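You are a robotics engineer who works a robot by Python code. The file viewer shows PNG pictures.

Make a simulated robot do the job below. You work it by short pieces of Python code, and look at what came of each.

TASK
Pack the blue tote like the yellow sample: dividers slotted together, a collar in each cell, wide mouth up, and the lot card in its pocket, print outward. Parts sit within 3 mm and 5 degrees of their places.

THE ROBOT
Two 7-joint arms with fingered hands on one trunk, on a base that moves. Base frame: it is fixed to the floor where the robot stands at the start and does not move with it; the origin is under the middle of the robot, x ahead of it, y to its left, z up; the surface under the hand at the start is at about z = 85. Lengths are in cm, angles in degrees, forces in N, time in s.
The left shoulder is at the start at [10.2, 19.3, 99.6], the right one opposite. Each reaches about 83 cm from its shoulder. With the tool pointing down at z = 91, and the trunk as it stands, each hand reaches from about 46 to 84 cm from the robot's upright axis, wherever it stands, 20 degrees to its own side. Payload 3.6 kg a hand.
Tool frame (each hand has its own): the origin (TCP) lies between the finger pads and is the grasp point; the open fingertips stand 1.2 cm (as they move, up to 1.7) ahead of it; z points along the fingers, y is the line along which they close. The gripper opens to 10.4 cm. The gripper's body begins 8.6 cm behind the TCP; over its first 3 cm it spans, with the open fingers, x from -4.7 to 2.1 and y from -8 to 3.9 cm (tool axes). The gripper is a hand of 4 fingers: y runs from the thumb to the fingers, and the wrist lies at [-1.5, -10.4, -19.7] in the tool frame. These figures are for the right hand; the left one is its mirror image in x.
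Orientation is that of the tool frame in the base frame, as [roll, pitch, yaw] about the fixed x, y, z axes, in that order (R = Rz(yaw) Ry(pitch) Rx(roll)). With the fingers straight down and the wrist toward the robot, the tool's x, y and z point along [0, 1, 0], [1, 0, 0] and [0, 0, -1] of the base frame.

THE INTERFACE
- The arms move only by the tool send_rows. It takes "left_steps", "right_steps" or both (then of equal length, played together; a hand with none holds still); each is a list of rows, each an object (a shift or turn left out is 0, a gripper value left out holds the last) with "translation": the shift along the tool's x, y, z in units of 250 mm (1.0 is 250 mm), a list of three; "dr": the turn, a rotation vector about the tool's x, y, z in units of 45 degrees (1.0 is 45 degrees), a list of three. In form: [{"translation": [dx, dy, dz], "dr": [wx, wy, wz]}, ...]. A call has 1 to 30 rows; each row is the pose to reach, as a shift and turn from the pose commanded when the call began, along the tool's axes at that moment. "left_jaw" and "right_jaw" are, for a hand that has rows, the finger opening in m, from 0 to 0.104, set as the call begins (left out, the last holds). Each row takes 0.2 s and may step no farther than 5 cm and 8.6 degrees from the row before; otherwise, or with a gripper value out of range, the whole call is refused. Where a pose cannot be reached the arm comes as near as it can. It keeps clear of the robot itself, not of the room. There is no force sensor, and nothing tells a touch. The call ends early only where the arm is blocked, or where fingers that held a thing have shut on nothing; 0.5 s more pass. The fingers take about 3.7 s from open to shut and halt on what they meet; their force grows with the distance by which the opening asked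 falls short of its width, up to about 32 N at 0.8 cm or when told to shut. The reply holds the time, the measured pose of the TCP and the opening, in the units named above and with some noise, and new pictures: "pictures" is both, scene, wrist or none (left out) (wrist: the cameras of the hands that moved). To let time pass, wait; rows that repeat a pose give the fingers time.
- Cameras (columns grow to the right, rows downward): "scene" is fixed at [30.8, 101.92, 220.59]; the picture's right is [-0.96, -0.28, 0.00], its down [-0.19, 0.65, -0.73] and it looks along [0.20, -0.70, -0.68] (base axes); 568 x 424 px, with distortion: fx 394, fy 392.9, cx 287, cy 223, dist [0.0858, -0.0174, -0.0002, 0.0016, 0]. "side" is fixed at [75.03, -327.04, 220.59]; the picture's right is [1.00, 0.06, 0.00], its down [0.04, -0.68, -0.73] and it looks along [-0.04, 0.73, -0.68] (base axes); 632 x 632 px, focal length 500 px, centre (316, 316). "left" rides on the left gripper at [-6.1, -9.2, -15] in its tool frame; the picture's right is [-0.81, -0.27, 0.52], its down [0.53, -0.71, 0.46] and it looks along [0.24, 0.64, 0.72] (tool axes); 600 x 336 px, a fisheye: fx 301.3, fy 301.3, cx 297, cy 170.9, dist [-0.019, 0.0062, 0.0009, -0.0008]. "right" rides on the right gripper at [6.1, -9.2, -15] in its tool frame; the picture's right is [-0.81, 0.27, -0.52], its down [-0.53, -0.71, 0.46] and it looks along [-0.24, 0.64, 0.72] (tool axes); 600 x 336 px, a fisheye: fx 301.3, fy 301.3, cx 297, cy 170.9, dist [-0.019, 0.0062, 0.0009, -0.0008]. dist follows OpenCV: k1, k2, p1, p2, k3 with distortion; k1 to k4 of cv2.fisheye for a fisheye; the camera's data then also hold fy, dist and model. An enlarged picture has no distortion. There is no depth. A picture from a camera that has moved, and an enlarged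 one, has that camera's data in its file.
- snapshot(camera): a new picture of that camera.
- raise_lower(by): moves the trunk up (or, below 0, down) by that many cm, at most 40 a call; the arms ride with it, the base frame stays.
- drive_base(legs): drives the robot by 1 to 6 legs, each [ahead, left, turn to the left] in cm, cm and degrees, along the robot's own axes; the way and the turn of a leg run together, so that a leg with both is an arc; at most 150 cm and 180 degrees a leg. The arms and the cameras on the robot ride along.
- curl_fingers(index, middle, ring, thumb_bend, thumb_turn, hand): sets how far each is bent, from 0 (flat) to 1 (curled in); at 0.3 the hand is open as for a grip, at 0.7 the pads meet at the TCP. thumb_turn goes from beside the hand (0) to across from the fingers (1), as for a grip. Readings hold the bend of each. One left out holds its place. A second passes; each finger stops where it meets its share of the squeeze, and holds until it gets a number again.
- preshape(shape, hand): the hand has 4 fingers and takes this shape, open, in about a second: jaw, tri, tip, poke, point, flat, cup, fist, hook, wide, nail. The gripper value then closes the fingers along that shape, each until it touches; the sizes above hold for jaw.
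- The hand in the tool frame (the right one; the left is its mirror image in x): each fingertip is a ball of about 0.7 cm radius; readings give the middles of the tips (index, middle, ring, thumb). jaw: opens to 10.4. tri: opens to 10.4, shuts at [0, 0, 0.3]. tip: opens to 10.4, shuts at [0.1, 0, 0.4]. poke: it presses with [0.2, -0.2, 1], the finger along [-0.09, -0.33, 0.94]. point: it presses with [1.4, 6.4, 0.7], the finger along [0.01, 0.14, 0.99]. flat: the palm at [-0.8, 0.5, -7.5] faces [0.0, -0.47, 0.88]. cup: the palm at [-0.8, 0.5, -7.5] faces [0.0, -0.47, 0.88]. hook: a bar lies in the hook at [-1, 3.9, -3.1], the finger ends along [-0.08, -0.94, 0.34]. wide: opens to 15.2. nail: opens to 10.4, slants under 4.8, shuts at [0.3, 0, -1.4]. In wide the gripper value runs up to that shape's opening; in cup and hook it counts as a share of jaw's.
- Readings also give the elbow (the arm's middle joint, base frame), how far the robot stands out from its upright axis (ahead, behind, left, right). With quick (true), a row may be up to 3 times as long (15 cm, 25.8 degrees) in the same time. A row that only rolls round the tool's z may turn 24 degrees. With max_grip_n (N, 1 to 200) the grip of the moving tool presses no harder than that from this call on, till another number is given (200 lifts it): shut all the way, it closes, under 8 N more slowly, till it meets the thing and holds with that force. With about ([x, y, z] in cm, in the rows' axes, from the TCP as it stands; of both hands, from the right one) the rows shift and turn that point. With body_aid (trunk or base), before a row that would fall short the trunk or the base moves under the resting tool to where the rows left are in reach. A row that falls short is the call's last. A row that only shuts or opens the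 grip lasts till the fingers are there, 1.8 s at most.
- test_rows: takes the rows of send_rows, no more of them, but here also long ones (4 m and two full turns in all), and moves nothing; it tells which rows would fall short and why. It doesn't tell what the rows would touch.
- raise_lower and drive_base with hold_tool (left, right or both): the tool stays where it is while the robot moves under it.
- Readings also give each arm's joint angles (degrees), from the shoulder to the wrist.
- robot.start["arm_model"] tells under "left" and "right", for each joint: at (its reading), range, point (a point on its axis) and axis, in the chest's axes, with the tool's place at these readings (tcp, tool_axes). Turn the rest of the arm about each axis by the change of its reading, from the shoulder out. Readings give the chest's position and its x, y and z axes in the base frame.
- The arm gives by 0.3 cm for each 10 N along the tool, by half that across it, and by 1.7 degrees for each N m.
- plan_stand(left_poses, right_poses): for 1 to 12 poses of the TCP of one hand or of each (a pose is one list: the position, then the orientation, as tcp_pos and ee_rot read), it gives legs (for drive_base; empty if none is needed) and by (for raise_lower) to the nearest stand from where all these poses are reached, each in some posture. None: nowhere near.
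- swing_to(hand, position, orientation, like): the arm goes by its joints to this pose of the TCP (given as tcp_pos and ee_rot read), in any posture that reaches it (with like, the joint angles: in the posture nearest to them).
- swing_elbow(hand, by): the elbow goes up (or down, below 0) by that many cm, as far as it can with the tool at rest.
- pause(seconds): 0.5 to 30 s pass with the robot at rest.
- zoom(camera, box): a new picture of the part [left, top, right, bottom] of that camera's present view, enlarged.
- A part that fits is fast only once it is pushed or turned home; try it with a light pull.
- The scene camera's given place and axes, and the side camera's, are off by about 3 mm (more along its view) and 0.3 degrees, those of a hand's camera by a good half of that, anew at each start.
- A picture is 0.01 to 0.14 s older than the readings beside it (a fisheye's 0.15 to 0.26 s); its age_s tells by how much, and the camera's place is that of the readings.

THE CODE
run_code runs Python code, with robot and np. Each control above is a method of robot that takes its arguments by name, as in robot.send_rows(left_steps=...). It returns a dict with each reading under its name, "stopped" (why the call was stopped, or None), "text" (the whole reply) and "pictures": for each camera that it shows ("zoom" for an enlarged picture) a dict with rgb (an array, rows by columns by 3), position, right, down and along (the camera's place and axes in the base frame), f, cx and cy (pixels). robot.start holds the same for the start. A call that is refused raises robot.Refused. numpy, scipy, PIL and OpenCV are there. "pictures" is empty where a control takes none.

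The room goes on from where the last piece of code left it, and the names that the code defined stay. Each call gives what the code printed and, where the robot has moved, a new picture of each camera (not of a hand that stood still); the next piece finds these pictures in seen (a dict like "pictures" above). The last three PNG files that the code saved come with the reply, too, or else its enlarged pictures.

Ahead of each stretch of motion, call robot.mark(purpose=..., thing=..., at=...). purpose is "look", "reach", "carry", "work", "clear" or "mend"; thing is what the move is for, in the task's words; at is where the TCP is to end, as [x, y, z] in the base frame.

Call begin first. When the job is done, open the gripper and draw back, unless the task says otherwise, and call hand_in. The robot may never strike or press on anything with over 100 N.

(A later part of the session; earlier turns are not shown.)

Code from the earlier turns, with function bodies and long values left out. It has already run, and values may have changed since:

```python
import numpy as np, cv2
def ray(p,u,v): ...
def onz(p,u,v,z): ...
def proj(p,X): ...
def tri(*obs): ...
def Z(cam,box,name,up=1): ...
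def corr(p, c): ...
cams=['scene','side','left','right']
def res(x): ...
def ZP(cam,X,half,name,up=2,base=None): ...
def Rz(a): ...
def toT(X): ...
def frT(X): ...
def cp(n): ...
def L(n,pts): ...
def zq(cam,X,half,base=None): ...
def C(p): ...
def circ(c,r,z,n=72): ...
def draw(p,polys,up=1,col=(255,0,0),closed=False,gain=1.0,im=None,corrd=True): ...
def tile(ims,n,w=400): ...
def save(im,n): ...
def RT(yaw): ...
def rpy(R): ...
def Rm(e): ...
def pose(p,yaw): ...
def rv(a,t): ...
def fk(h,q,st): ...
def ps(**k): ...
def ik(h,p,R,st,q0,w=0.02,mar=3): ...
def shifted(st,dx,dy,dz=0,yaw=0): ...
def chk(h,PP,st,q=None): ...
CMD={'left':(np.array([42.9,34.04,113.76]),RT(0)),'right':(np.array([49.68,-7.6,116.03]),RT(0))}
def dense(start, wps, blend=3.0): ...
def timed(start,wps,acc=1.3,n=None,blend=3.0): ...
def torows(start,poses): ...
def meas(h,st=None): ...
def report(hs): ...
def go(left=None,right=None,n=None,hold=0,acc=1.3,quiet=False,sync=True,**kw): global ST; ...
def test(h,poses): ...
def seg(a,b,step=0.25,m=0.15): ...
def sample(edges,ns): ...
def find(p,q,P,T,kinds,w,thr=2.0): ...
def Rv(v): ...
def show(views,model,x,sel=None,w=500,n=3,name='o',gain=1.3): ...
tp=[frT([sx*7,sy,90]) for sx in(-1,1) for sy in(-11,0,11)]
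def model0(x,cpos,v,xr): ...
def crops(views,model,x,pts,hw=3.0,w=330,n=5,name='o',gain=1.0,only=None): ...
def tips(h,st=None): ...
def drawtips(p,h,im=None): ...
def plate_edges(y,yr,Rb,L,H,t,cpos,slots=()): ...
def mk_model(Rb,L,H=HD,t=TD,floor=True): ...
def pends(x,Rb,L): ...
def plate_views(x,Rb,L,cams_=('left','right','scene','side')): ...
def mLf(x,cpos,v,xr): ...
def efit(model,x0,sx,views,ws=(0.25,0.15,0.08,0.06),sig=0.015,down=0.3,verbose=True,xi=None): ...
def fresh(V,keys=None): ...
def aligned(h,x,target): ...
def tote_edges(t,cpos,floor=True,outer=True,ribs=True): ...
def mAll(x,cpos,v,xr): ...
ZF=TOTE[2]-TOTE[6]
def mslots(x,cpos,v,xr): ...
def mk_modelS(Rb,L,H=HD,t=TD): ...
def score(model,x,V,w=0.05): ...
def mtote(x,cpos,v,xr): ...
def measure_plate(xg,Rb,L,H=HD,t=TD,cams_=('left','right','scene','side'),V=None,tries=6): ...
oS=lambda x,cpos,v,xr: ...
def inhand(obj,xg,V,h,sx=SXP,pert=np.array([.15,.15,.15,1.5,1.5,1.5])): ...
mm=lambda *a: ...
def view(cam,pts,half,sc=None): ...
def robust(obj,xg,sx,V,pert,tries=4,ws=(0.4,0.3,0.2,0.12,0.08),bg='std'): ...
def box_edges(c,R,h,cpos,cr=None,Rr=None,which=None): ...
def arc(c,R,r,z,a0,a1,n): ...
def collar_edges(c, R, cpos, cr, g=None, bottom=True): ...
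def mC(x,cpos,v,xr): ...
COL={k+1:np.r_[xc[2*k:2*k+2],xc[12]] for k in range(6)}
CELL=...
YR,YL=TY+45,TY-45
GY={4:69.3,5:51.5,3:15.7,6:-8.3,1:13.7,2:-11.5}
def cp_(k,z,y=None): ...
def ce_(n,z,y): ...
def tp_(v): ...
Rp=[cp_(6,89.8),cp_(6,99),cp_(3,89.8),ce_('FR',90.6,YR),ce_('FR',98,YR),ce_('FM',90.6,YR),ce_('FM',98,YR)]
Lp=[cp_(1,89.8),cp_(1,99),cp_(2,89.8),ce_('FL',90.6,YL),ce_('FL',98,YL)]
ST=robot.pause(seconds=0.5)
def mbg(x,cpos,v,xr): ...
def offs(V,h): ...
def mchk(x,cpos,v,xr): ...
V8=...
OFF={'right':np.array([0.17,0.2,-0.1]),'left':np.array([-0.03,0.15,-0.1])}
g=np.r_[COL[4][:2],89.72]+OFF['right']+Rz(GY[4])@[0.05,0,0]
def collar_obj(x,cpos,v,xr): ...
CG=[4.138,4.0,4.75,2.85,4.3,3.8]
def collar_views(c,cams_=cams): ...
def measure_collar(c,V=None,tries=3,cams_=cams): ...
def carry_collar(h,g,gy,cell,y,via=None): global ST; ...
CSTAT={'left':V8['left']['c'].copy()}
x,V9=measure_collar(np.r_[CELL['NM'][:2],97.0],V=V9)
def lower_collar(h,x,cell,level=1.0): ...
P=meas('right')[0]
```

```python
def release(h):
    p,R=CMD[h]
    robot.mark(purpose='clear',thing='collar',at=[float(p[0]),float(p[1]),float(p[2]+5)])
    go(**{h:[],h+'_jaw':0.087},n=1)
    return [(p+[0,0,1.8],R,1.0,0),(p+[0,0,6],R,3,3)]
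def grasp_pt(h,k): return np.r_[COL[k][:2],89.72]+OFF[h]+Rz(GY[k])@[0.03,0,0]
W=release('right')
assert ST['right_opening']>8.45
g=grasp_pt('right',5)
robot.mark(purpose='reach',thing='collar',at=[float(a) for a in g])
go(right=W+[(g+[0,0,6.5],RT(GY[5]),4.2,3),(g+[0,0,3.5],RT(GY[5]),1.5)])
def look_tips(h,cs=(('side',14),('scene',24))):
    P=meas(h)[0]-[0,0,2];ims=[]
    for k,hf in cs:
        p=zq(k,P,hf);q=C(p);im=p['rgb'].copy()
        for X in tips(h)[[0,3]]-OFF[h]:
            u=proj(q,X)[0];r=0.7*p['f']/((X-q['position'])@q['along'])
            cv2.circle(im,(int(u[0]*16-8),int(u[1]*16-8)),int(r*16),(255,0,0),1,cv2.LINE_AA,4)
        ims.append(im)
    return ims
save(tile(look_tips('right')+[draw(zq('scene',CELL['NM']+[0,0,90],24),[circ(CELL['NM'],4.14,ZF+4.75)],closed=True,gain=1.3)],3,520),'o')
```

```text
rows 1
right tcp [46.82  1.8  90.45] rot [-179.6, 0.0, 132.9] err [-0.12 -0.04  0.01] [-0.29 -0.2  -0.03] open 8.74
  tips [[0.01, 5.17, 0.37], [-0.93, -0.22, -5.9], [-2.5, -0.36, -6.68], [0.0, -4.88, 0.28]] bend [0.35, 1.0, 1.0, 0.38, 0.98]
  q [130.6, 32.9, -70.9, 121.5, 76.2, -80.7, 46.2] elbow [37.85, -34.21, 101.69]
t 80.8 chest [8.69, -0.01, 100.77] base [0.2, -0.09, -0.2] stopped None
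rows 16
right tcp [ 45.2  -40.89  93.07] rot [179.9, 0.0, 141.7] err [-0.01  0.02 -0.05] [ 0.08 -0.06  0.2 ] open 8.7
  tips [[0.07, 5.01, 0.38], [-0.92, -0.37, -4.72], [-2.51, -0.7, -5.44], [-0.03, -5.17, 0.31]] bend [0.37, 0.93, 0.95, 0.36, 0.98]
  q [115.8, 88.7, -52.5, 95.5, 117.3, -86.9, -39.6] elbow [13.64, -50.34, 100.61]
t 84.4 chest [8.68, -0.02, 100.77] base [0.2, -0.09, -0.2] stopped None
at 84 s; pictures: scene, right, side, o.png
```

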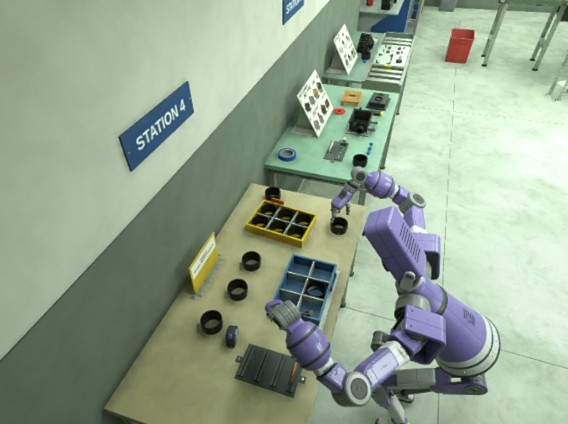

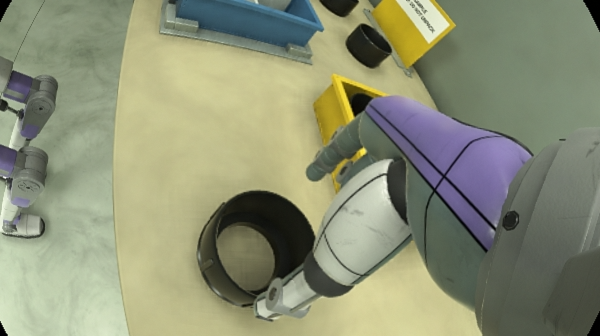

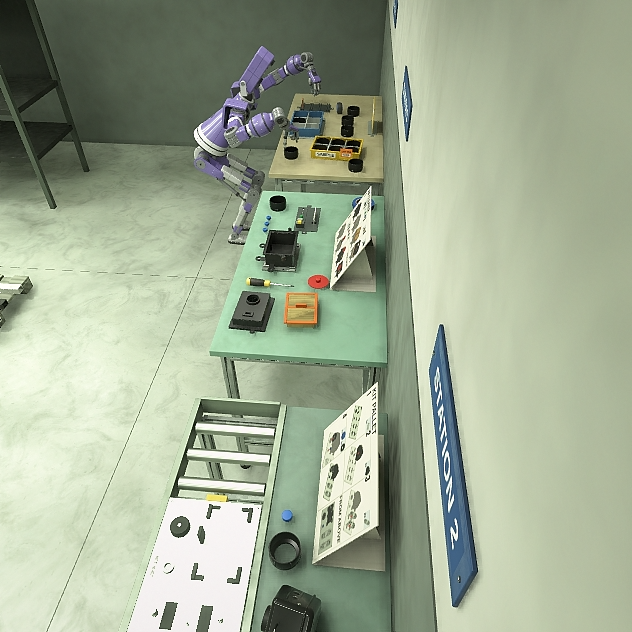

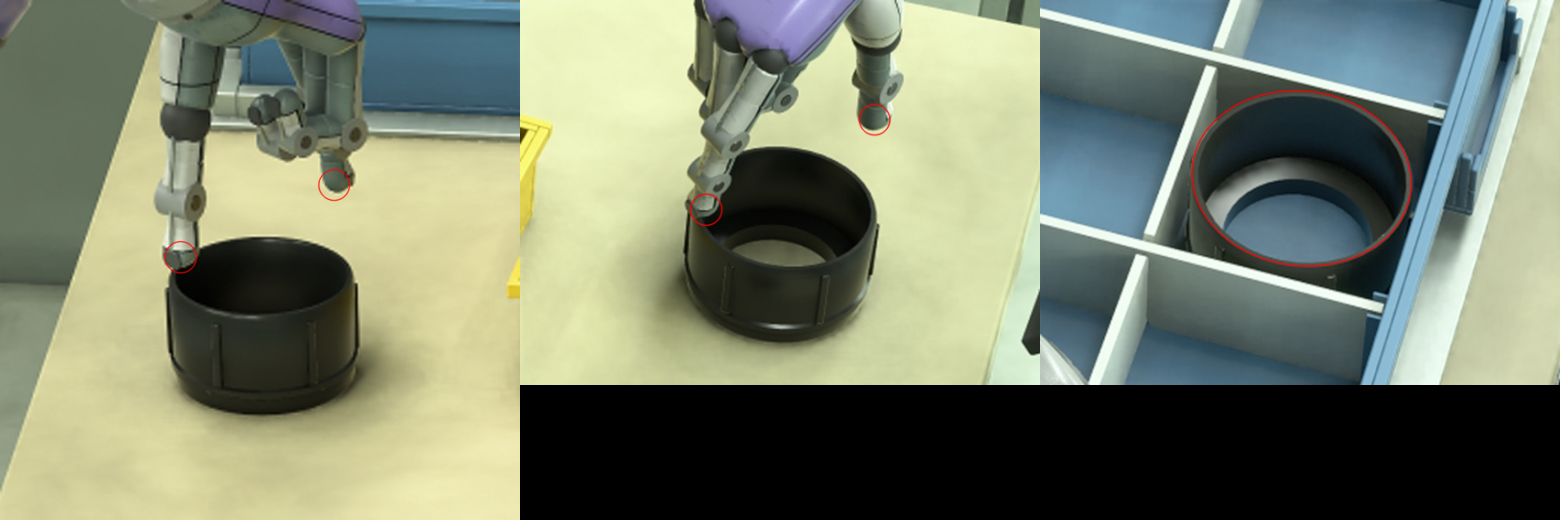

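```python
def pinch(h,g,gy):
    go(**{h:[(g,RT(gy),0.9)],h+'_jaw':0.096},quiet=True)
    go(**{h:[],h+'_jaw':0.0},n=1,max_grip_n=12)
    assert 7.6<ST[h+'_opening']<8.5
def collar_views(c,cams_=cams):
    V={}
    for k in cams_:
        if k in('left','right'):
            near=np.linalg.norm(meas(k)[0]-c)<8
            V[k]=view(k,[c+[0,0,-1.5]]+tp,55)
            if near: V[k]['imgs']+=view(k,[c+[0,0,-2]],85)['imgs']
            if not near and k in CSTAT: V[k]['c0']=CSTAT[k].copy();V[k]['sc']=np.array([.04]*3+[.06]*3)
        if k=='scene': V[k]=view(k,[c-[0,0,3]],24)
        if k=='side': V[k]=view(k,[c-[0,0,3]],14)
    return V
pinch('right',g,GY[5])
carry_collar('right',g,GY[5],'NR',YR)
x,V9=measure_collar(np.r_[CELL['NR'][:2],97.0])
```

```text
rows 1
right tcp [ 45.14 -40.99  89.72] rot [180.0, 0.1, 141.6] err [-0.07 -0.08  0.1 ] [-0.06 -0.08  0.1 ] open 8.17
  tips [[0.05, 4.63, 0.39], [-0.9, -0.39, -5.1], [-2.55, -0.65, -5.98], [0.06, -4.73, 0.36]] bend [0.39, 0.96, 0.98, 0.39, 0.99]
  q [111.4, 91.6, -55.6, 98.1, 118.4, -80.0, -42.9] elbow [12.32, -50.24, 100.8]
t 87.0 chest [8.68, -0.02, 100.77] base [0.2, -0.09, -0.2] stopped None
right tcp [46.56 -7.53 96.46] rot [179.9, -0.2, 132.7] err [-0.13  0.05  0.04] [ 0.21  0.06 -0.23] open 8.17
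  tips [[0.05, 4.63, 0.39], [-0.9, -0.26, -5.77], [-2.54, -0.46, -6.51], [0.06, -4.73, 0.36]] bend [0.39, 1.0, 1.0, 0.39, 0.99]
  q [133.2, 47.8, -61.3, 122.2, 90.1, -84.3, 33.6] elbow [33.11, -40.49, 103.08]
t 91.2 chest [8.67, -0.02, 100.85] base [0.2, -0.09, -0.2] stopped None
scene c [ 0.07 -0.6  -0.08  0.02  0.21  0.05] n 278 med 0.012 posespread 0.000
side c [-0.01 -0.05  0.06 -0.02  0.14  0.11] n 383 med 0.019 posespread 0.000
left c [-0.09 -0.21  0.03 -0.05 -0.08 -0.3 ] n 520 med 0.017 posespread 0.000
right c [-0.03  0.1  -0.19  0.2   0.08 -0.15] n 513 med 0.011 posespread 0.000
scores [263, 263, 261] 255
top T [-4.696 -9.415 96.969] tilt [-0.155 -0.07 ] bottom T [-4.689 -9.427 92.219] sd [0.019 0.017 0.011 0.187 0.254]
at 91 s; pictures: scene, right, side, o.png
```

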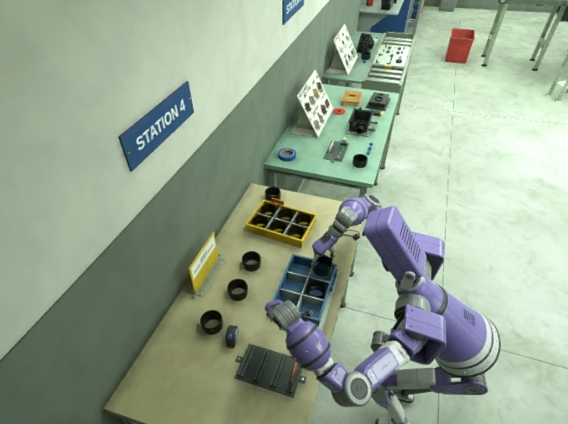

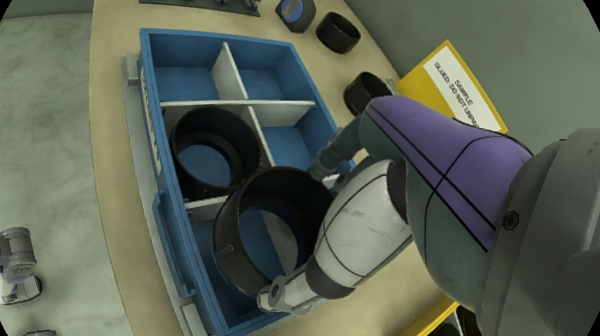

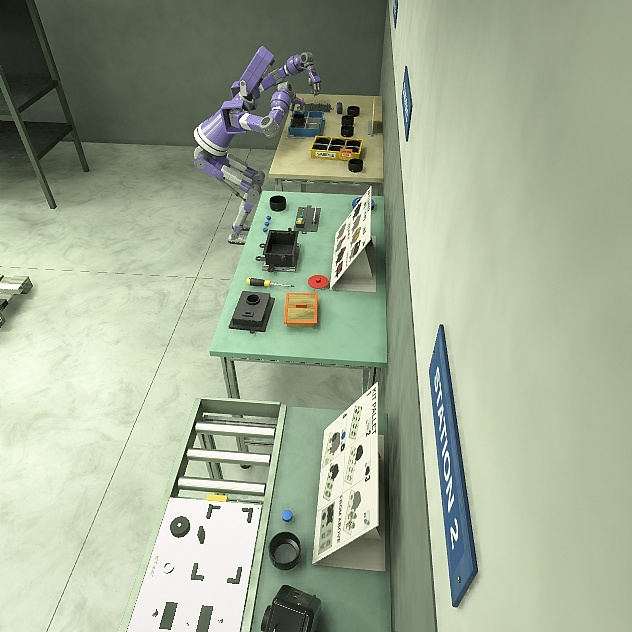

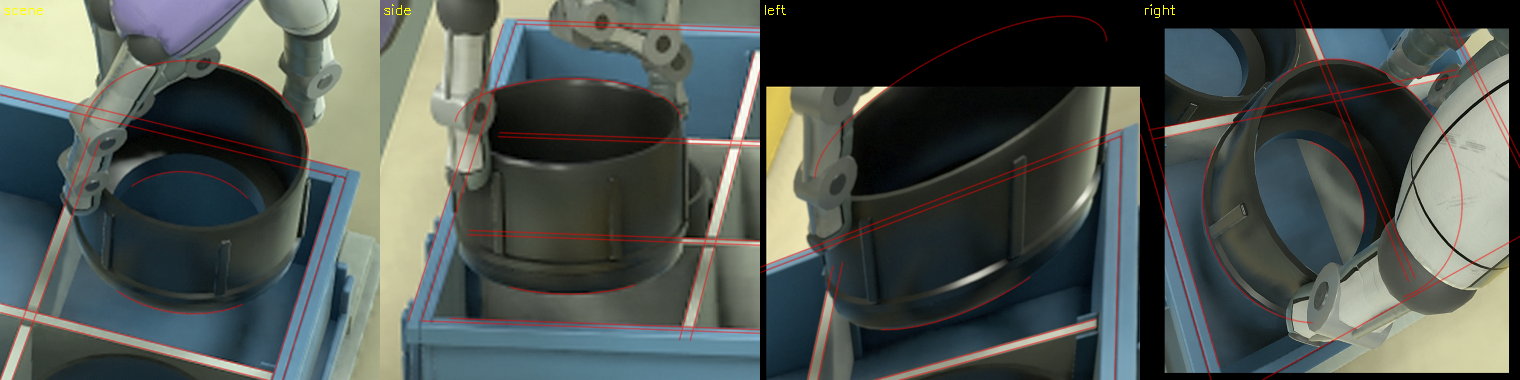

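```python
lower_collar('right',x,'NR',0.5)
e=meas('right')[0]-CMD['right'][0];assert abs(e[2])<0.25
W=release('right');assert ST['right_opening']>8.45
go(right=W,quiet=True)
robot.mark(purpose='reach',thing='collar',at=[float(a) for a in grasp_pt('right',6)])
ST=robot.raise_lower(by=20);print(ST['text'])
f1=Z('side',[170,15,400,255],'f1',2)
save(draw(zq('scene',frT([0,-4,90]),36),[circ(CELL[n],4.14,ZF+4.75) for n in('NM','NR')],closed=True,gain=1.3),'o')
```

```text
trim [-0.049 -0.058 -0.5  ]
rows 9
right tcp [46.61 -7.64 90.51] rot [179.8, -0.2, 132.7] err [-0.03  0.    0.07] [ 0.2  -0.05 -0.23] open 8.16
  tips [[0.05, 4.63, 0.39], [-0.85, -0.18, -5.95], [-2.37, -0.4, -6.45], [0.13, -4.7, 0.3]] bend [0.39, 1.0, 1.0, 0.39, 0.99]
  q [125.3, 50.8, -64.0, 127.8, 82.4, -79.0, 34.6] elbow [31.85, -41.94, 99.58]
t 93.3 chest [8.66, -0.02, 100.86] base [0.2, -0.09, -0.2] stopped None
rows 1
right tcp [46.6  -7.64 90.52] rot [179.9, -0.2, 132.7] err [-0.04  0.    0.08] [ 0.14  0.03 -0.23] open 8.41
  tips [[-0.03, 4.91, 0.43], [-0.85, -0.18, -5.95], [-2.37, -0.4, -6.45], [0.12, -4.89, 0.29]] bend [0.38, 1.0, 1.0, 0.38, 0.98]
  q [125.3, 50.8, -64.0, 127.8, 82.4, -79.1, 34.6] elbow [31.85, -41.94, 99.58]
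t 94.0 chest [8.66, -0.02, 100.86] base [0.2, -0.09, -0.2] stopped None
Traceback (most recent call last):
  File "code51", line 4, in <module>
    W=release('right');assert ST['right_opening']>8.45
                              ^^^^^^^^^^^^^^^^^^^^^^^^
AssertionError
at 94 s; pictures: scene, right, side
```

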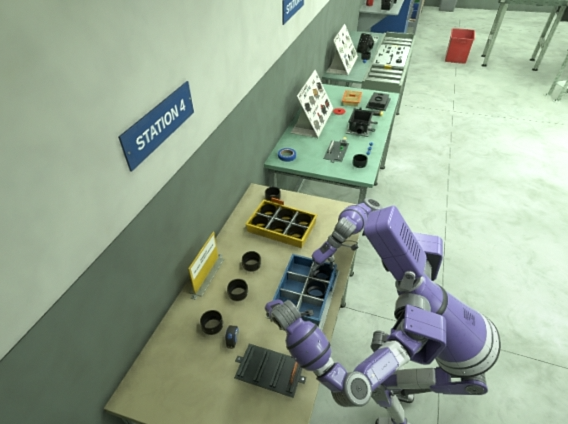

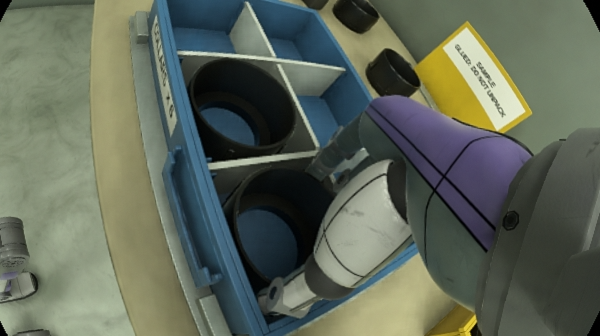

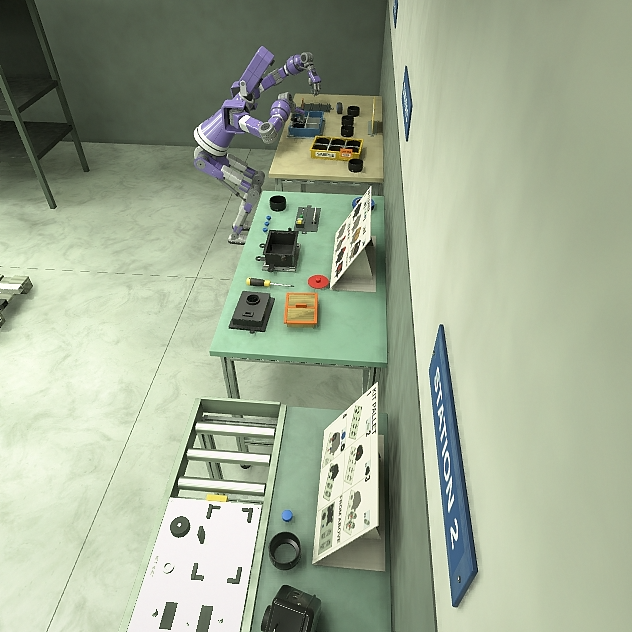

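```python
p,R=CMD['right']
go(right=[(p+[0,0,0.3],R,0.15,0)]+W,right_jaw=0.09)
im=draw(zq('scene',frT([0,-4,90]),36),[circ(CELL[n],4.14,ZF+4.75) for n in('NM','NR')],closed=True,gain=1.3)
im2=draw(zq('side',frT([0,-4,90]),20),[circ(CELL[n],4.14,ZF+4.75) for n in('NM','NR')],closed=True,gain=1.3)
save(tile([im,im2],2,600),'o')
```

```text
rows 7
right tcp [46.53 -7.7  96.48] rot [179.9, -0.2, 132.8] err [-0.11 -0.06  0.04] [ 0.14  0.03 -0.13] open 9.03
  tips [[0.0, 5.15, 0.41], [-0.86, -0.37, -4.75], [-2.52, -0.73, -5.63], [-0.04, -5.26, 0.31]] bend [0.35, 0.93, 0.95, 0.35, 0.98]
  q [133.0, 47.9, -61.0, 122.3, 90.2, -84.4, 33.6] elbow [32.84, -40.68, 102.86]
t 95.9 chest [8.66, 0.1, 100.9] base [0.2, -0.09, -0.2] stopped None
at 96 s; pictures: scene, right, side, o.png
```

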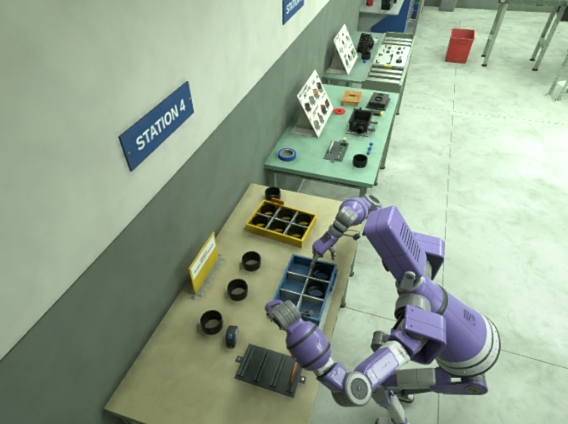

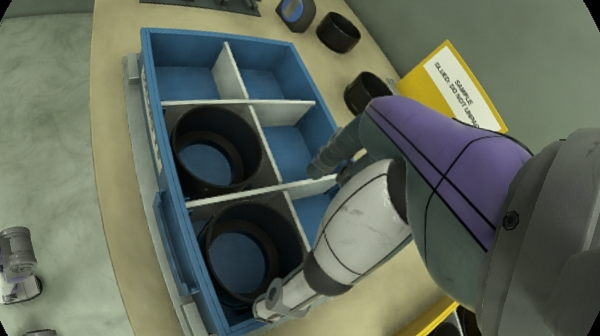

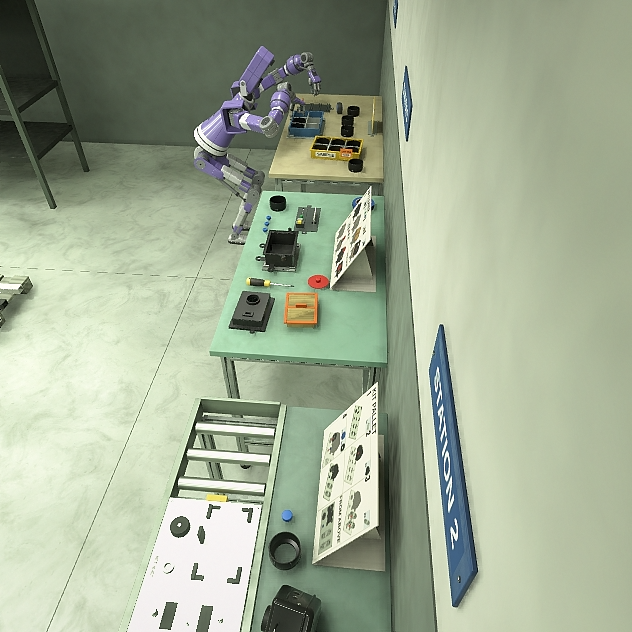

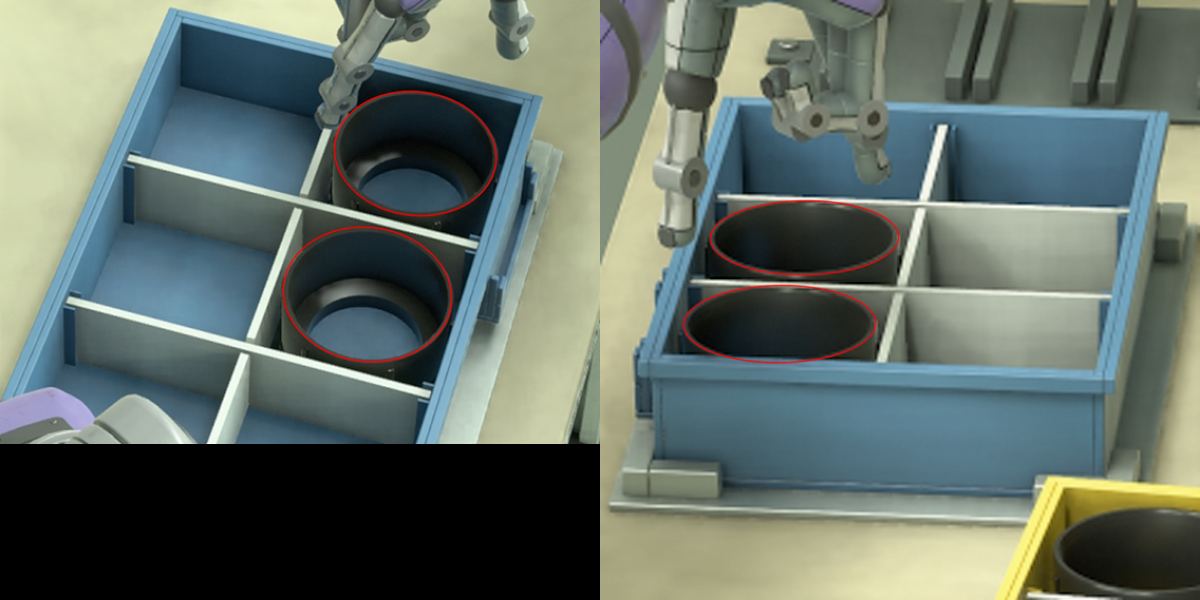

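```python
robot.mark(purpose='reach',thing='collar',at=[float(a) for a in grasp_pt('right',3)])
ST=robot.raise_lower(by=20);print(ST['text'])
f1=Z('side',[170,5,400,255],'f1',2)
```

```text
time: 99.0
left_tcp_pos: [54.93, 27.01, 118.79]
left_ee_rot: [180.0, 0.2, 38.0]
left_opening: 1.82
left_shape: tri
left_bend: [0.62, 0.62, 0.95, 0.63, 1.0]
left_fingertips: [[-0.93, 1.7, 0.45], [0.78, 1.73, 0.34], [2.45, -0.76, -5.55], [-0.04, -1.79, 0.26]]
left_joint angles: [108.1, 45.8, -33.9, 77.6, 87.6, -103.6, -22.2]
left_elbow: [29.68, 40.62, 118.57]
right_tcp_pos: [46.5, -7.67, 116.34]
right_ee_rot: [179.9, -0.3, 132.8]
right_opening: 9.03
right_shape: tip
right_bend: [0.35, 0.93, 0.95, 0.35, 0.98]
right_fingertips: [[0.0, 5.15, 0.41], [-0.86, -0.37, -4.75], [-2.52, -0.73, -5.63], [-0.04, -5.26, 0.31]]
right_joint angles: [108.5, 38.5, -45.9, 114.1, 82.0, -95.8, 26.9]
right_elbow: [32.18, -37.03, 117.92]
trunk travel left (down, up): [-42.4, 11.2]
robot x, y, heading: [0.2, -0.09, -0.2]
stands out: [60.7, 26.0, 48.4, 44.6]
chest position: [4.68, -0.03, 120.12]
chest axes: [[0.8979, 0.0, -0.4402], [0.0, 1.0, 0.0], [0.4402, 0.0, 0.8979]]
at 99 s; pictures: scene, right, left, side, f1.png
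```

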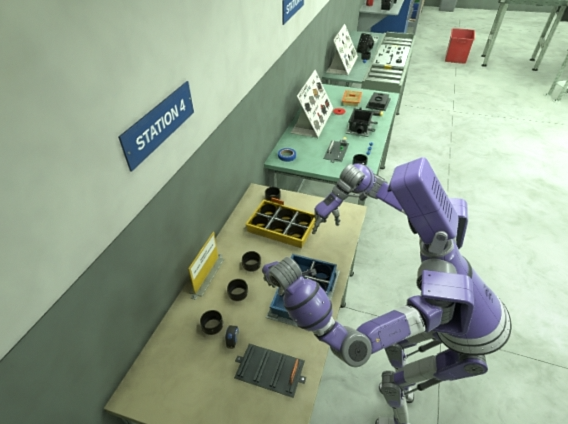

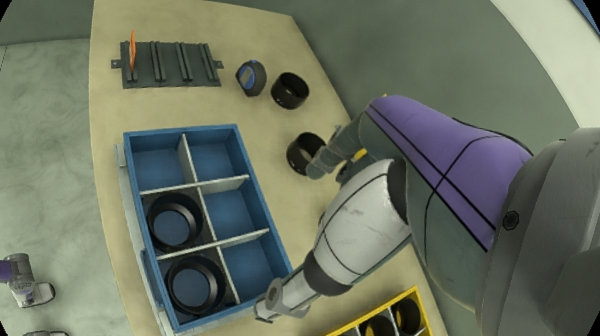

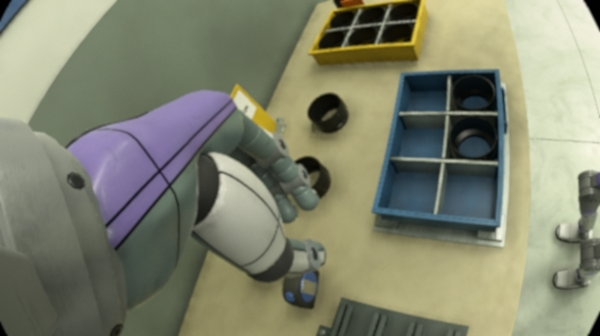

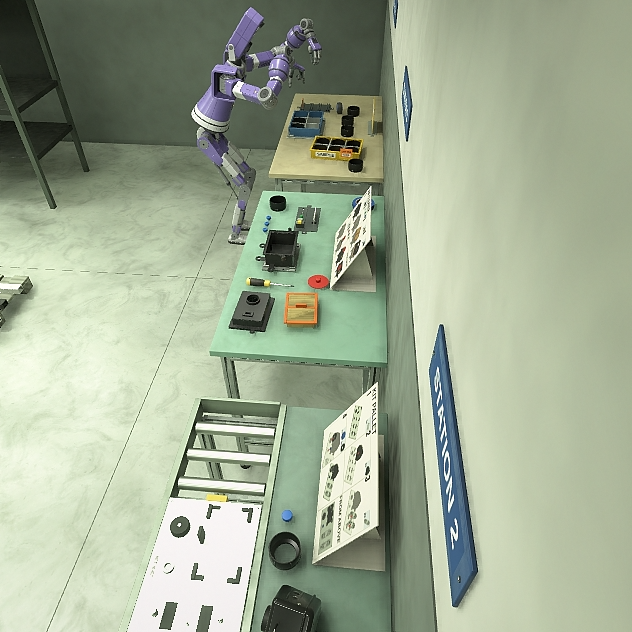

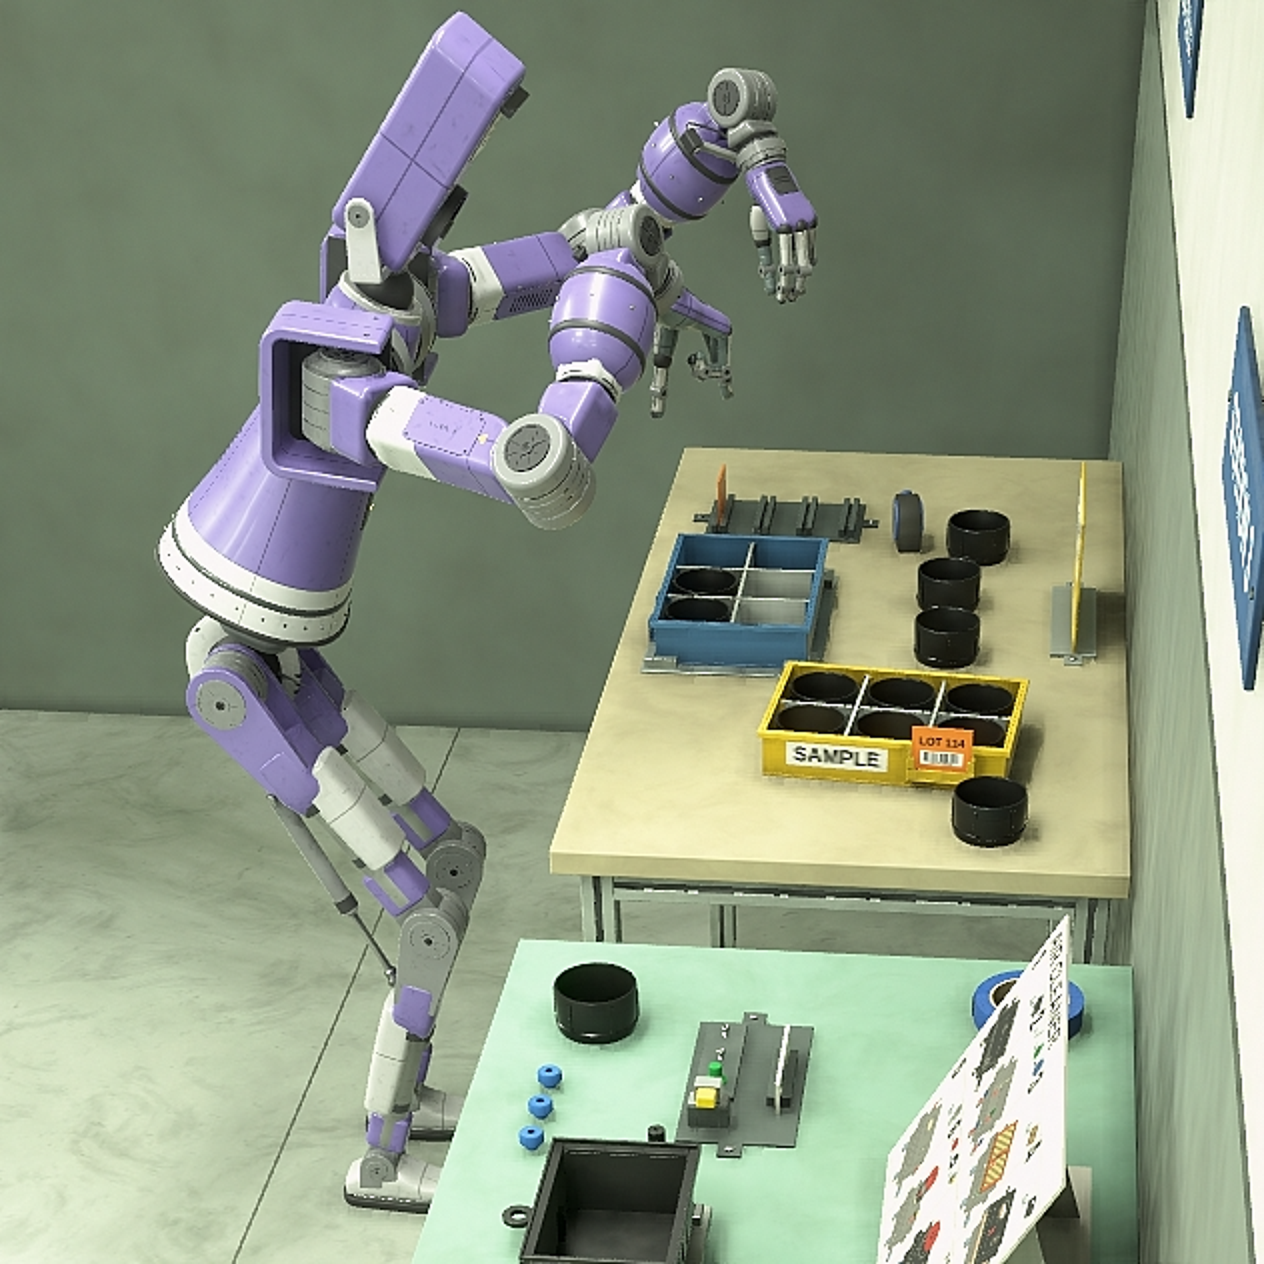

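```python
for h in CMD: CMD[h]=meas(h)
f1['cam']='side'
def ony(p,u,v,y):
    o,d=ray(C(p),u,v);return o+d*(y-o[1])/d[1]
print('knee',ony(f1,470,920,-11),ony(f1,487,850,11),'belly',ony(f1,352,600,0),'table',onz(C(f1),552,850,85.46),onz(C(f1),684,449,85.46))
ims=[Z('side',[255,160,325,215],'a')['rgb'],Z('scene',[300,190,400,424],'a')['rgb'],Z('side',[215,200,295,260],'a')['rgb']]
save(tile(ims,3,560),'a')
def dist(h,v,st):
    p,R=tp_(v);q=np.array(ST[h+'_joint angles']);P,Rr,pts=fk(h,q,ST);w=p+R@Rr.T@(pts[6]-P)
    return np.linalg.norm(w-fk(h,q,st)[2][1])
RS={'C3':cp_(3,89.7),'FM':ce_('FM',90.5,YR),'FMh':ce_('FM',99,YR),'C6h':cp_(6,99),'C6':cp_(6,89.7),'FRh':ce_('FR',99,YR),'FR':ce_('FR',90.5,YR)}
LS_={'C2':cp_(2,89.7),'FLh':ce_('FL',99,YL),'FL':ce_('FL',90.5,YL),'C1':cp_(1,89.7),'NLh':ce_('NL',99,YL),'NL':ce_('NL',90.5,YL)}
for d in [(17,-5),(17,-10),(20,-10)]:
    print(d);chk('right',RS,shifted(ST,*d));chk('left',LS_,shifted(ST,*d))
print(ps(right_poses=Rp,left_poses=Lp))
```

```text
knee [ 14.023 -11.     48.184] [13.235 11.    47.483] belly [ 0.244  0.    88.149] table [ 34.154 -62.75   85.46 ] [38.431 65.956 85.46 ]
(17, -5)
C3         [ 88.  22. -66.  85.  39. -71.  42.] 0.00 0.00 elbow [ 50. -34. 106.] d 48.1
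FM         [ 82.  25. -75. 125.  36. -82.  47.] 0.00 0.00 elbow [ 48. -35. 103.] d 32.8
FMh        [ 91.  22. -67. 128.  49. -91.  49.] 0.00 0.00 elbow [ 51. -34. 108.] d 31.5
C6h        [101.  47. -49.  39.  64. -63.  -7.] 0.00 0.01 elbow [ 46. -46. 115.] d 58.6
C6         [ 93.  43. -48.  31.  67. -52. -12.] 0.00 0.00 elbow [ 47. -44. 112.] d 59.4
FRh        [ 85.  41. -58. 138.  56. -87.  41.] 0.00 0.00 elbow [ 46. -43. 107.] d 27.1
FR         [ 74.  43. -65. 135.  41. -76.  38.] 0.00 0.00 elbow [ 42. -44. 104.] d 28.5
C2         [ 74.  31. -43.  91.  36. -75.  27.] 0.00 0.00 elbow [ 45.  29. 102.] d 46.3
FLh        [ 63.  63. -30. 137.  74. -76.  13.] 0.00 0.00 elbow [ 35.  41. 108.] d 27.7
FL         [ 51.  63. -35. 134.  61. -64.   9.] 0.00 0.00 elbow [ 32.  41. 106.] d 29.1
C1         [ 76.  39. -38.  76.  35. -71.  34.] 0.00 0.00 elbow [ 44.  33. 105.] d 50.8
NLh        [ 42.  48.   0. 141.  79. -98.   5.] 4.38 6.84 elbow [ 32.  37. 100.] d 25.6
NL         [ 19.  40.   2. 141.  61. -87. -10.] 3.32 4.75 elbow [23. 34. 95.] d 25.6
(17, -10)
C3         [ 90.  15. -69.  80.  37. -71.  45.] 0.00 0.00 elbow [ 52. -35. 107.] d 49.6
FM         [ 84.  16. -78. 119.  35. -83.  51.] 0.00 0.00 elbow [ 50. -35. 104.] d 35.7
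FMh        [ 93.  13. -70. 121.  46. -92.  52.] 0.00 0.00 elbow [ 52. -34. 108.] d 34.5
C6h        [ 97.  50. -51.  54.  62. -65.   7.] 0.00 0.00 elbow [ 45. -52. 114.] d 56.1
C6         [ 88.  47. -51.  50.  62. -54.   5.] 0.00 0.00 elbow [ 45. -51. 110.] d 56.9
FRh        [ 89.  31. -64. 134.  52. -89.  47.] 0.00 0.00 elbow [ 49. -43. 107.] d 29.0
FR         [ 79.  34. -72. 131.  38. -80.  44.] 0.00 0.00 elbow [ 46. -44. 103.] d 30.3
C2         [ 72.  37. -40.  91.  41. -72.  22.] 0.00 0.00 elbow [ 44.  26. 103.] d 46.4
FLh        [ 57.  76. -26. 134.  83. -65.   3.] 0.00 0.00 elbow [ 30.  39. 113.] d 29.1
FL         [ 46.  74. -32. 131.  71. -54.   1.] 0.00 0.00 elbow [ 29.  39. 111.] d 30.4
C1         [ 77.  43. -39.  71.  40. -67.  28.] 0.00 0.00 elbow [ 44.  29. 106.] d 52.2
NLh        [  29.   45.   20.  141.   83. -102.   -6.] 3.09 4.82 elbow [27. 32. 98.] d 25.6
NL         [ 11.  35.  19. 141.  67. -93. -22.] 2.01 2.97 elbow [20. 28. 94.] d 25.6
(20, -10)
C3         [ 88.  18. -69.  89.  35. -75.  49.] 0.00 0.00 elbow [ 54. -36. 106.] d 46.9
FM         [ 83.  15. -79. 124.  32. -87.  54.] 0.00 0.00 elbow [ 53. -35. 103.] d 33.5
FMh        [ 91.  11. -70. 126.  44. -97.  55.] 0.00 0.00 elbow [ 55. -33. 107.] d 32.3
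C6h        [ 92.  56. -49.  66.  62. -67.  12.] 0.00 0.00 elbow [ 45. -54. 113.] d 53.4
C6         [ 83.  54. -50.  63.  61. -55.  12.] 0.00 0.00 elbow [ 44. -53. 110.] d 54.3
FRh        [ 88.  30. -64. 140.  50. -94.  51.] 0.00 0.00 elbow [ 52. -43. 107.] d 26.3
FR         [ 77.  34. -73. 136.  35. -83.  48.] 0.00 0.00 elbow [ 48. -44. 103.] d 27.8
C2         [ 68.  39. -38.  99.  40. -75.  25.] 0.00 0.00 elbow [ 45.  28. 102.] d 43.5
FLh        [ 36.  58.   4. 140.  78. -86.   1.] 0.00 0.00 elbow [ 32.  36. 104.] d 26.3
FL         [ 21.  53.   1. 136.  66. -76.  -8.] 0.00 0.00 elbow [ 28.  34. 100.] d 27.8
C1         [ 64.  35. -13.  81.  27. -78.  18.] 0.00 0.00 elbow [ 45.  26. 100.] d 49.4
NLh        [  29.   37.   27.  141.   85. -112.   -9.] 4.66 7.24 elbow [30. 29. 95.] d 25.6
NL         [  11.   23.   27.  141.   67. -104.  -31.] 3.45 5.19 elbow [22. 23. 91.] d 25.6
legs: [[22.5, -15.0, 0.0]]
by: -10.0
at 99 s; pictures: scene, side, a.png
```

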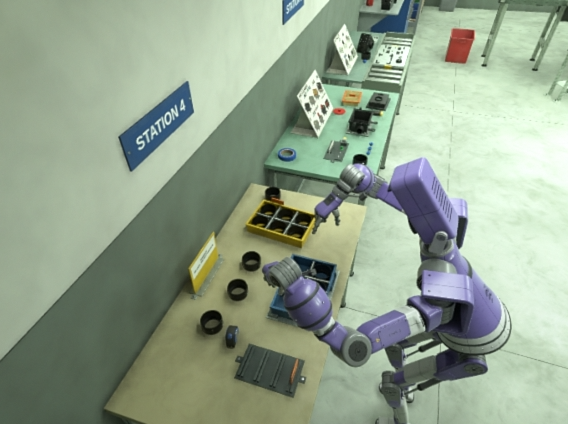

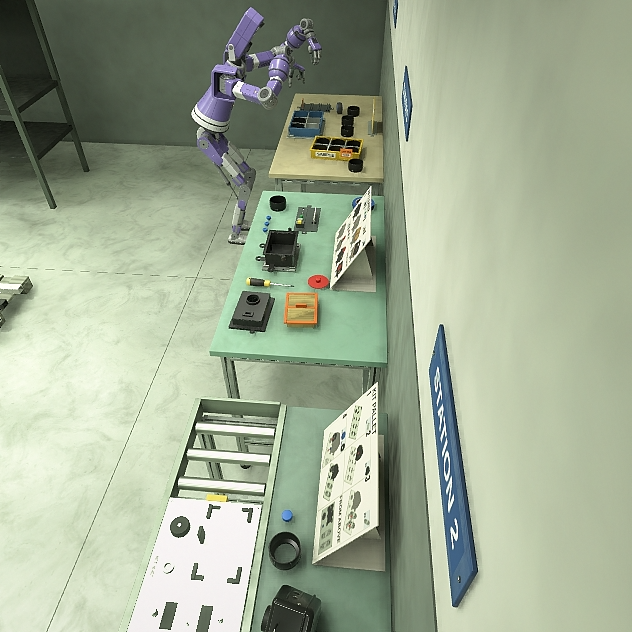

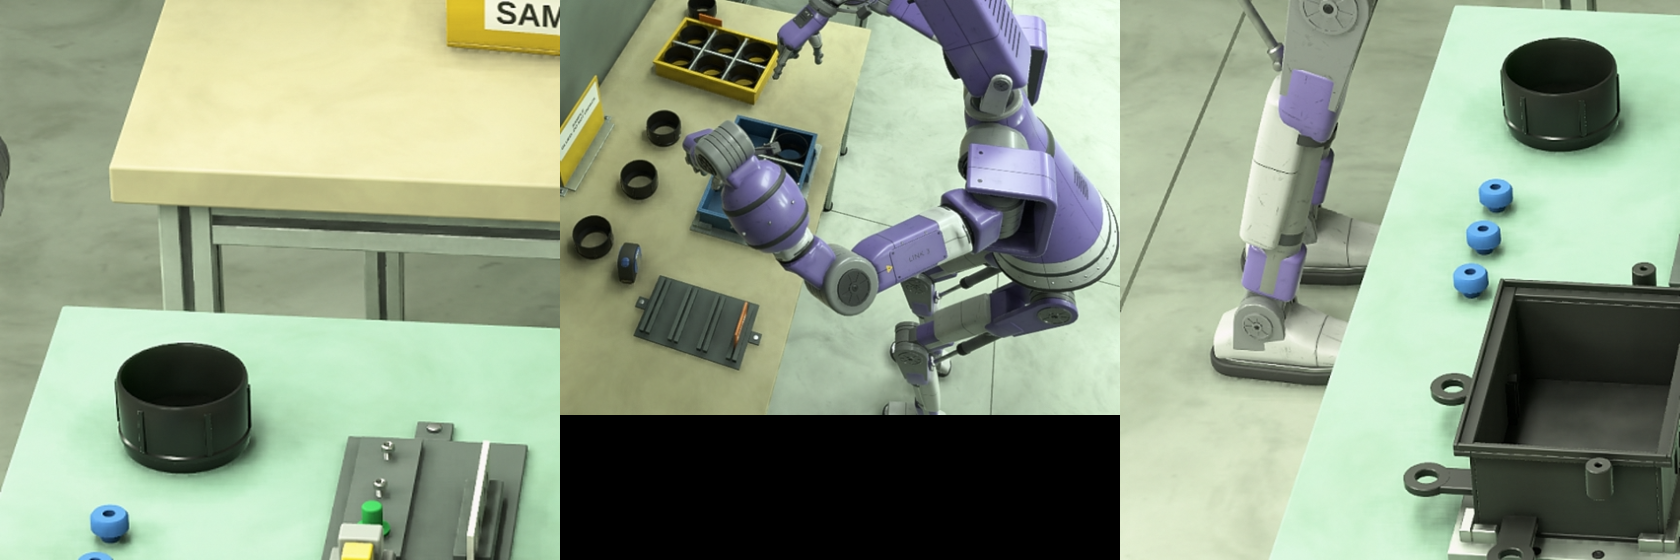

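```python
ST=robot.drive_base(legs=[[17.5,-10,0]]);print(ST['text'])
for h in CMD: CMD[h]=meas(h)
def seq(k,cell,y,gy=None): return [tp_(v) for v in [cp_(k,96,gy),cp_(k,89.6,gy),cp_(k,99,gy),ce_(cell,99,y),ce_(cell,90.4,y),ce_(cell,96,y)]]
def test(h,poses):
    r=robot.test_rows(**{h+'_steps':torows(CMD[h],poses)});print(r['text'].split('\n')[0][:400]);return r
test('right',seq(3,'FM',YR)+seq(6,'FR',YR));test('right',seq(3,'NL',YR)+seq(6,'FR',YR))
test('left',seq(2,'FL',YL));test('left',seq(2,'FM',YL)+seq(1,'FL',YL));test('left',seq(1,'NL',YL));test('left',seq(1,'NL',YL-90));
```

```text
time: 101.0
left_tcp_pos: [72.76, 16.94, 118.9]
left_ee_rot: [180.0, 0.2, 38.0]
left_opening: 1.82
left_shape: tri
left_bend: [0.62, 0.62, 0.95, 0.63, 1.0]
left_fingertips: [[-0.93, 1.7, 0.45], [0.78, 1.73, 0.34], [2.45, -0.76, -5.55], [-0.04, -1.79, 0.26]]
left_joint angles: [108.3, 45.8, -33.9, 77.6, 87.6, -103.6, -22.2]
left_elbow: [47.31, 30.59, 118.21]
right_tcp_pos: [64.43, -17.71, 116.5]
right_ee_rot: [179.9, -0.3, 132.7]
right_opening: 9.03
right_shape: tip
right_bend: [0.35, 0.93, 0.95, 0.35, 0.98]
right_fingertips: [[0.0, 5.15, 0.41], [-0.86, -0.37, -4.75], [-2.52, -0.73, -5.63], [-0.04, -5.26, 0.31]]
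right_joint angles: [108.7, 38.5, -45.9, 114.1, 82.0, -95.9, 26.9]
right_elbow: [49.89, -47.14, 117.83]
trunk travel left (down, up): [-42.4, 11.2]
robot x, y, heading: [17.48, -10.16, -0.0]
stands out: [60.7, 26.0, 48.3, 44.6]
chest position: [22.41, -10.13, 120.05]
chest axes: [[0.8976, 0.0001, -0.4408], [0.0001, 1.0, 0.0004], [0.4408, -0.0004, 0.8976]]
every row is in reach
every row is in reach
every row is in reach
every row is in reach
left hand would fall short: row 4, 5, 6 (row 4: joint 4 at its end (1 is at the shoulder); short by 6.0 cm and 10.0 degrees; the last pose is in reach with the trunk moved by 10.0 cm; with body_aid the robot looks for a place from which the rows are in reach)
every row is in reach
at 101 s; pictures: scene, right, left, side
```

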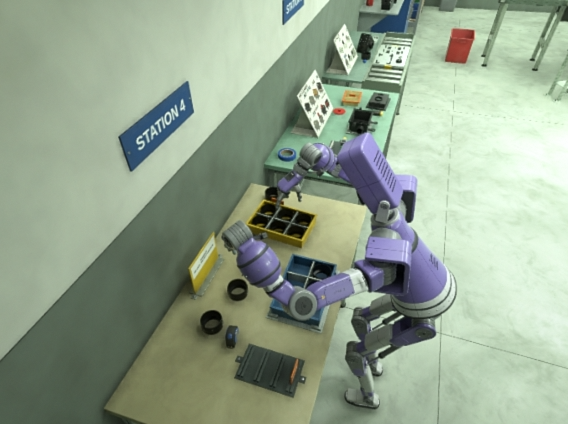

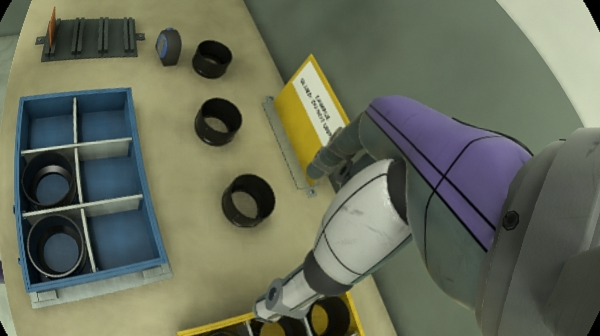

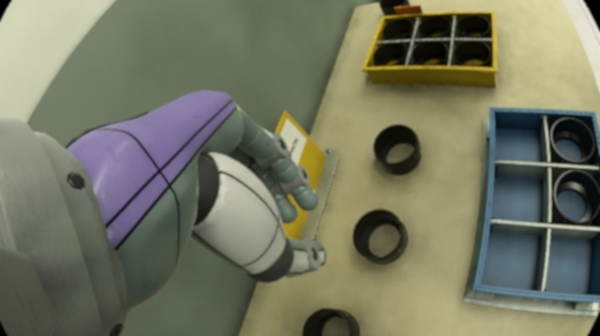

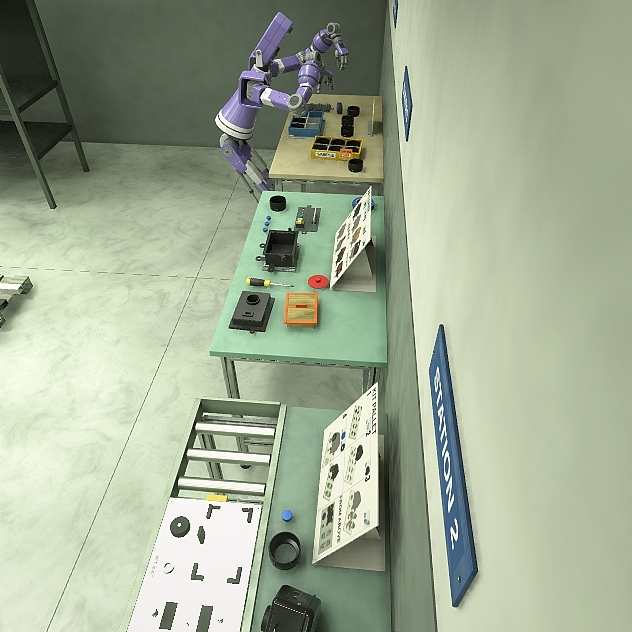

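```python
ST=robot.preshape(shape='tip',hand='left');report(['left','right'])
def mchk(x,cpos,v,xr):
    E=mbg(x,cpos,v,xr)
    for k in ONTABLE: E+=collar_edges(COL[k],np.eye(3),cpos,COL[k],bottom=False)
    return E
ONTABLE=[1,2,3]
V10={'right':view('right',[COL[1],COL[2],COL[3]]+tp,45),'left':view('left',tp+[COL[3],COL[2],COL[1]],45)}
for v in V10.values(): v['sc']=np.array([.6]*3+[.3]*3)
efit(mchk,[0],[1],V10,ws=(0.8,0.6,0.4,0.3,0.2,0.1,0.06))
print(offs(V10,'right'),offs(V10,'left'))
for h in V10: print(h,V10[h]['imgs'][-1]['position'])
crops(V10,mchk,[0],[COL[3],frT([7,-12,91])],hw=5.5,w=300,n=4)
```

```text
left tcp [ 72.72  16.97 118.95] rot [179.9, 0.2, 38.0] err [-0.04  0.03  0.05] [-0.08 -0.06  0.  ] open 9.08
  tips [[-0.19, 5.82, 0.21], [0.87, -0.27, -4.44], [2.45, -0.76, -5.55], [-0.03, -5.85, 0.12]] bend [0.31, 0.92, 0.95, 0.35, 0.98]
  q [108.3, 45.8, -33.9, 77.6, 87.6, -103.6, -22.2] elbow [47.5, 30.63, 118.45]
right tcp [ 64.4  -17.68 116.55] rot [179.9, -0.2, 132.8] err [-0.03  0.03  0.05] [-0.07 -0.07  0.1 ] open 9.03
  tips [[0.0, 5.15, 0.41], [-0.86, -0.37, -4.75], [-2.52, -0.73, -5.63], [-0.04, -5.26, 0.31]] bend [0.35, 0.93, 0.95, 0.35, 0.98]
  q [108.7, 38.5, -45.9, 114.1, 82.0, -95.9, 26.9] elbow [50.23, -47.17, 118.07]
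t 101.8 chest [22.38, -10.11, 120.06] base [17.52, -10.18, -0.0] stopped None
right c [-0.12  0.02 -0.22  0.05  0.13 -0.08] n 802 med 0.010 posespread 0.000
left c [-0.01 -0.29  0.16 -0.06 -0.07 -0.13] n 677 med 0.010 posespread 0.000
[-0.192 -0.029  0.12 ] [ 0.113 -0.295  0.024]
right [ 53.35 -19.48 131.41]
left [ 62.35  20.54 134.07]
at 112 s; pictures: scene, left, side, o.png
```

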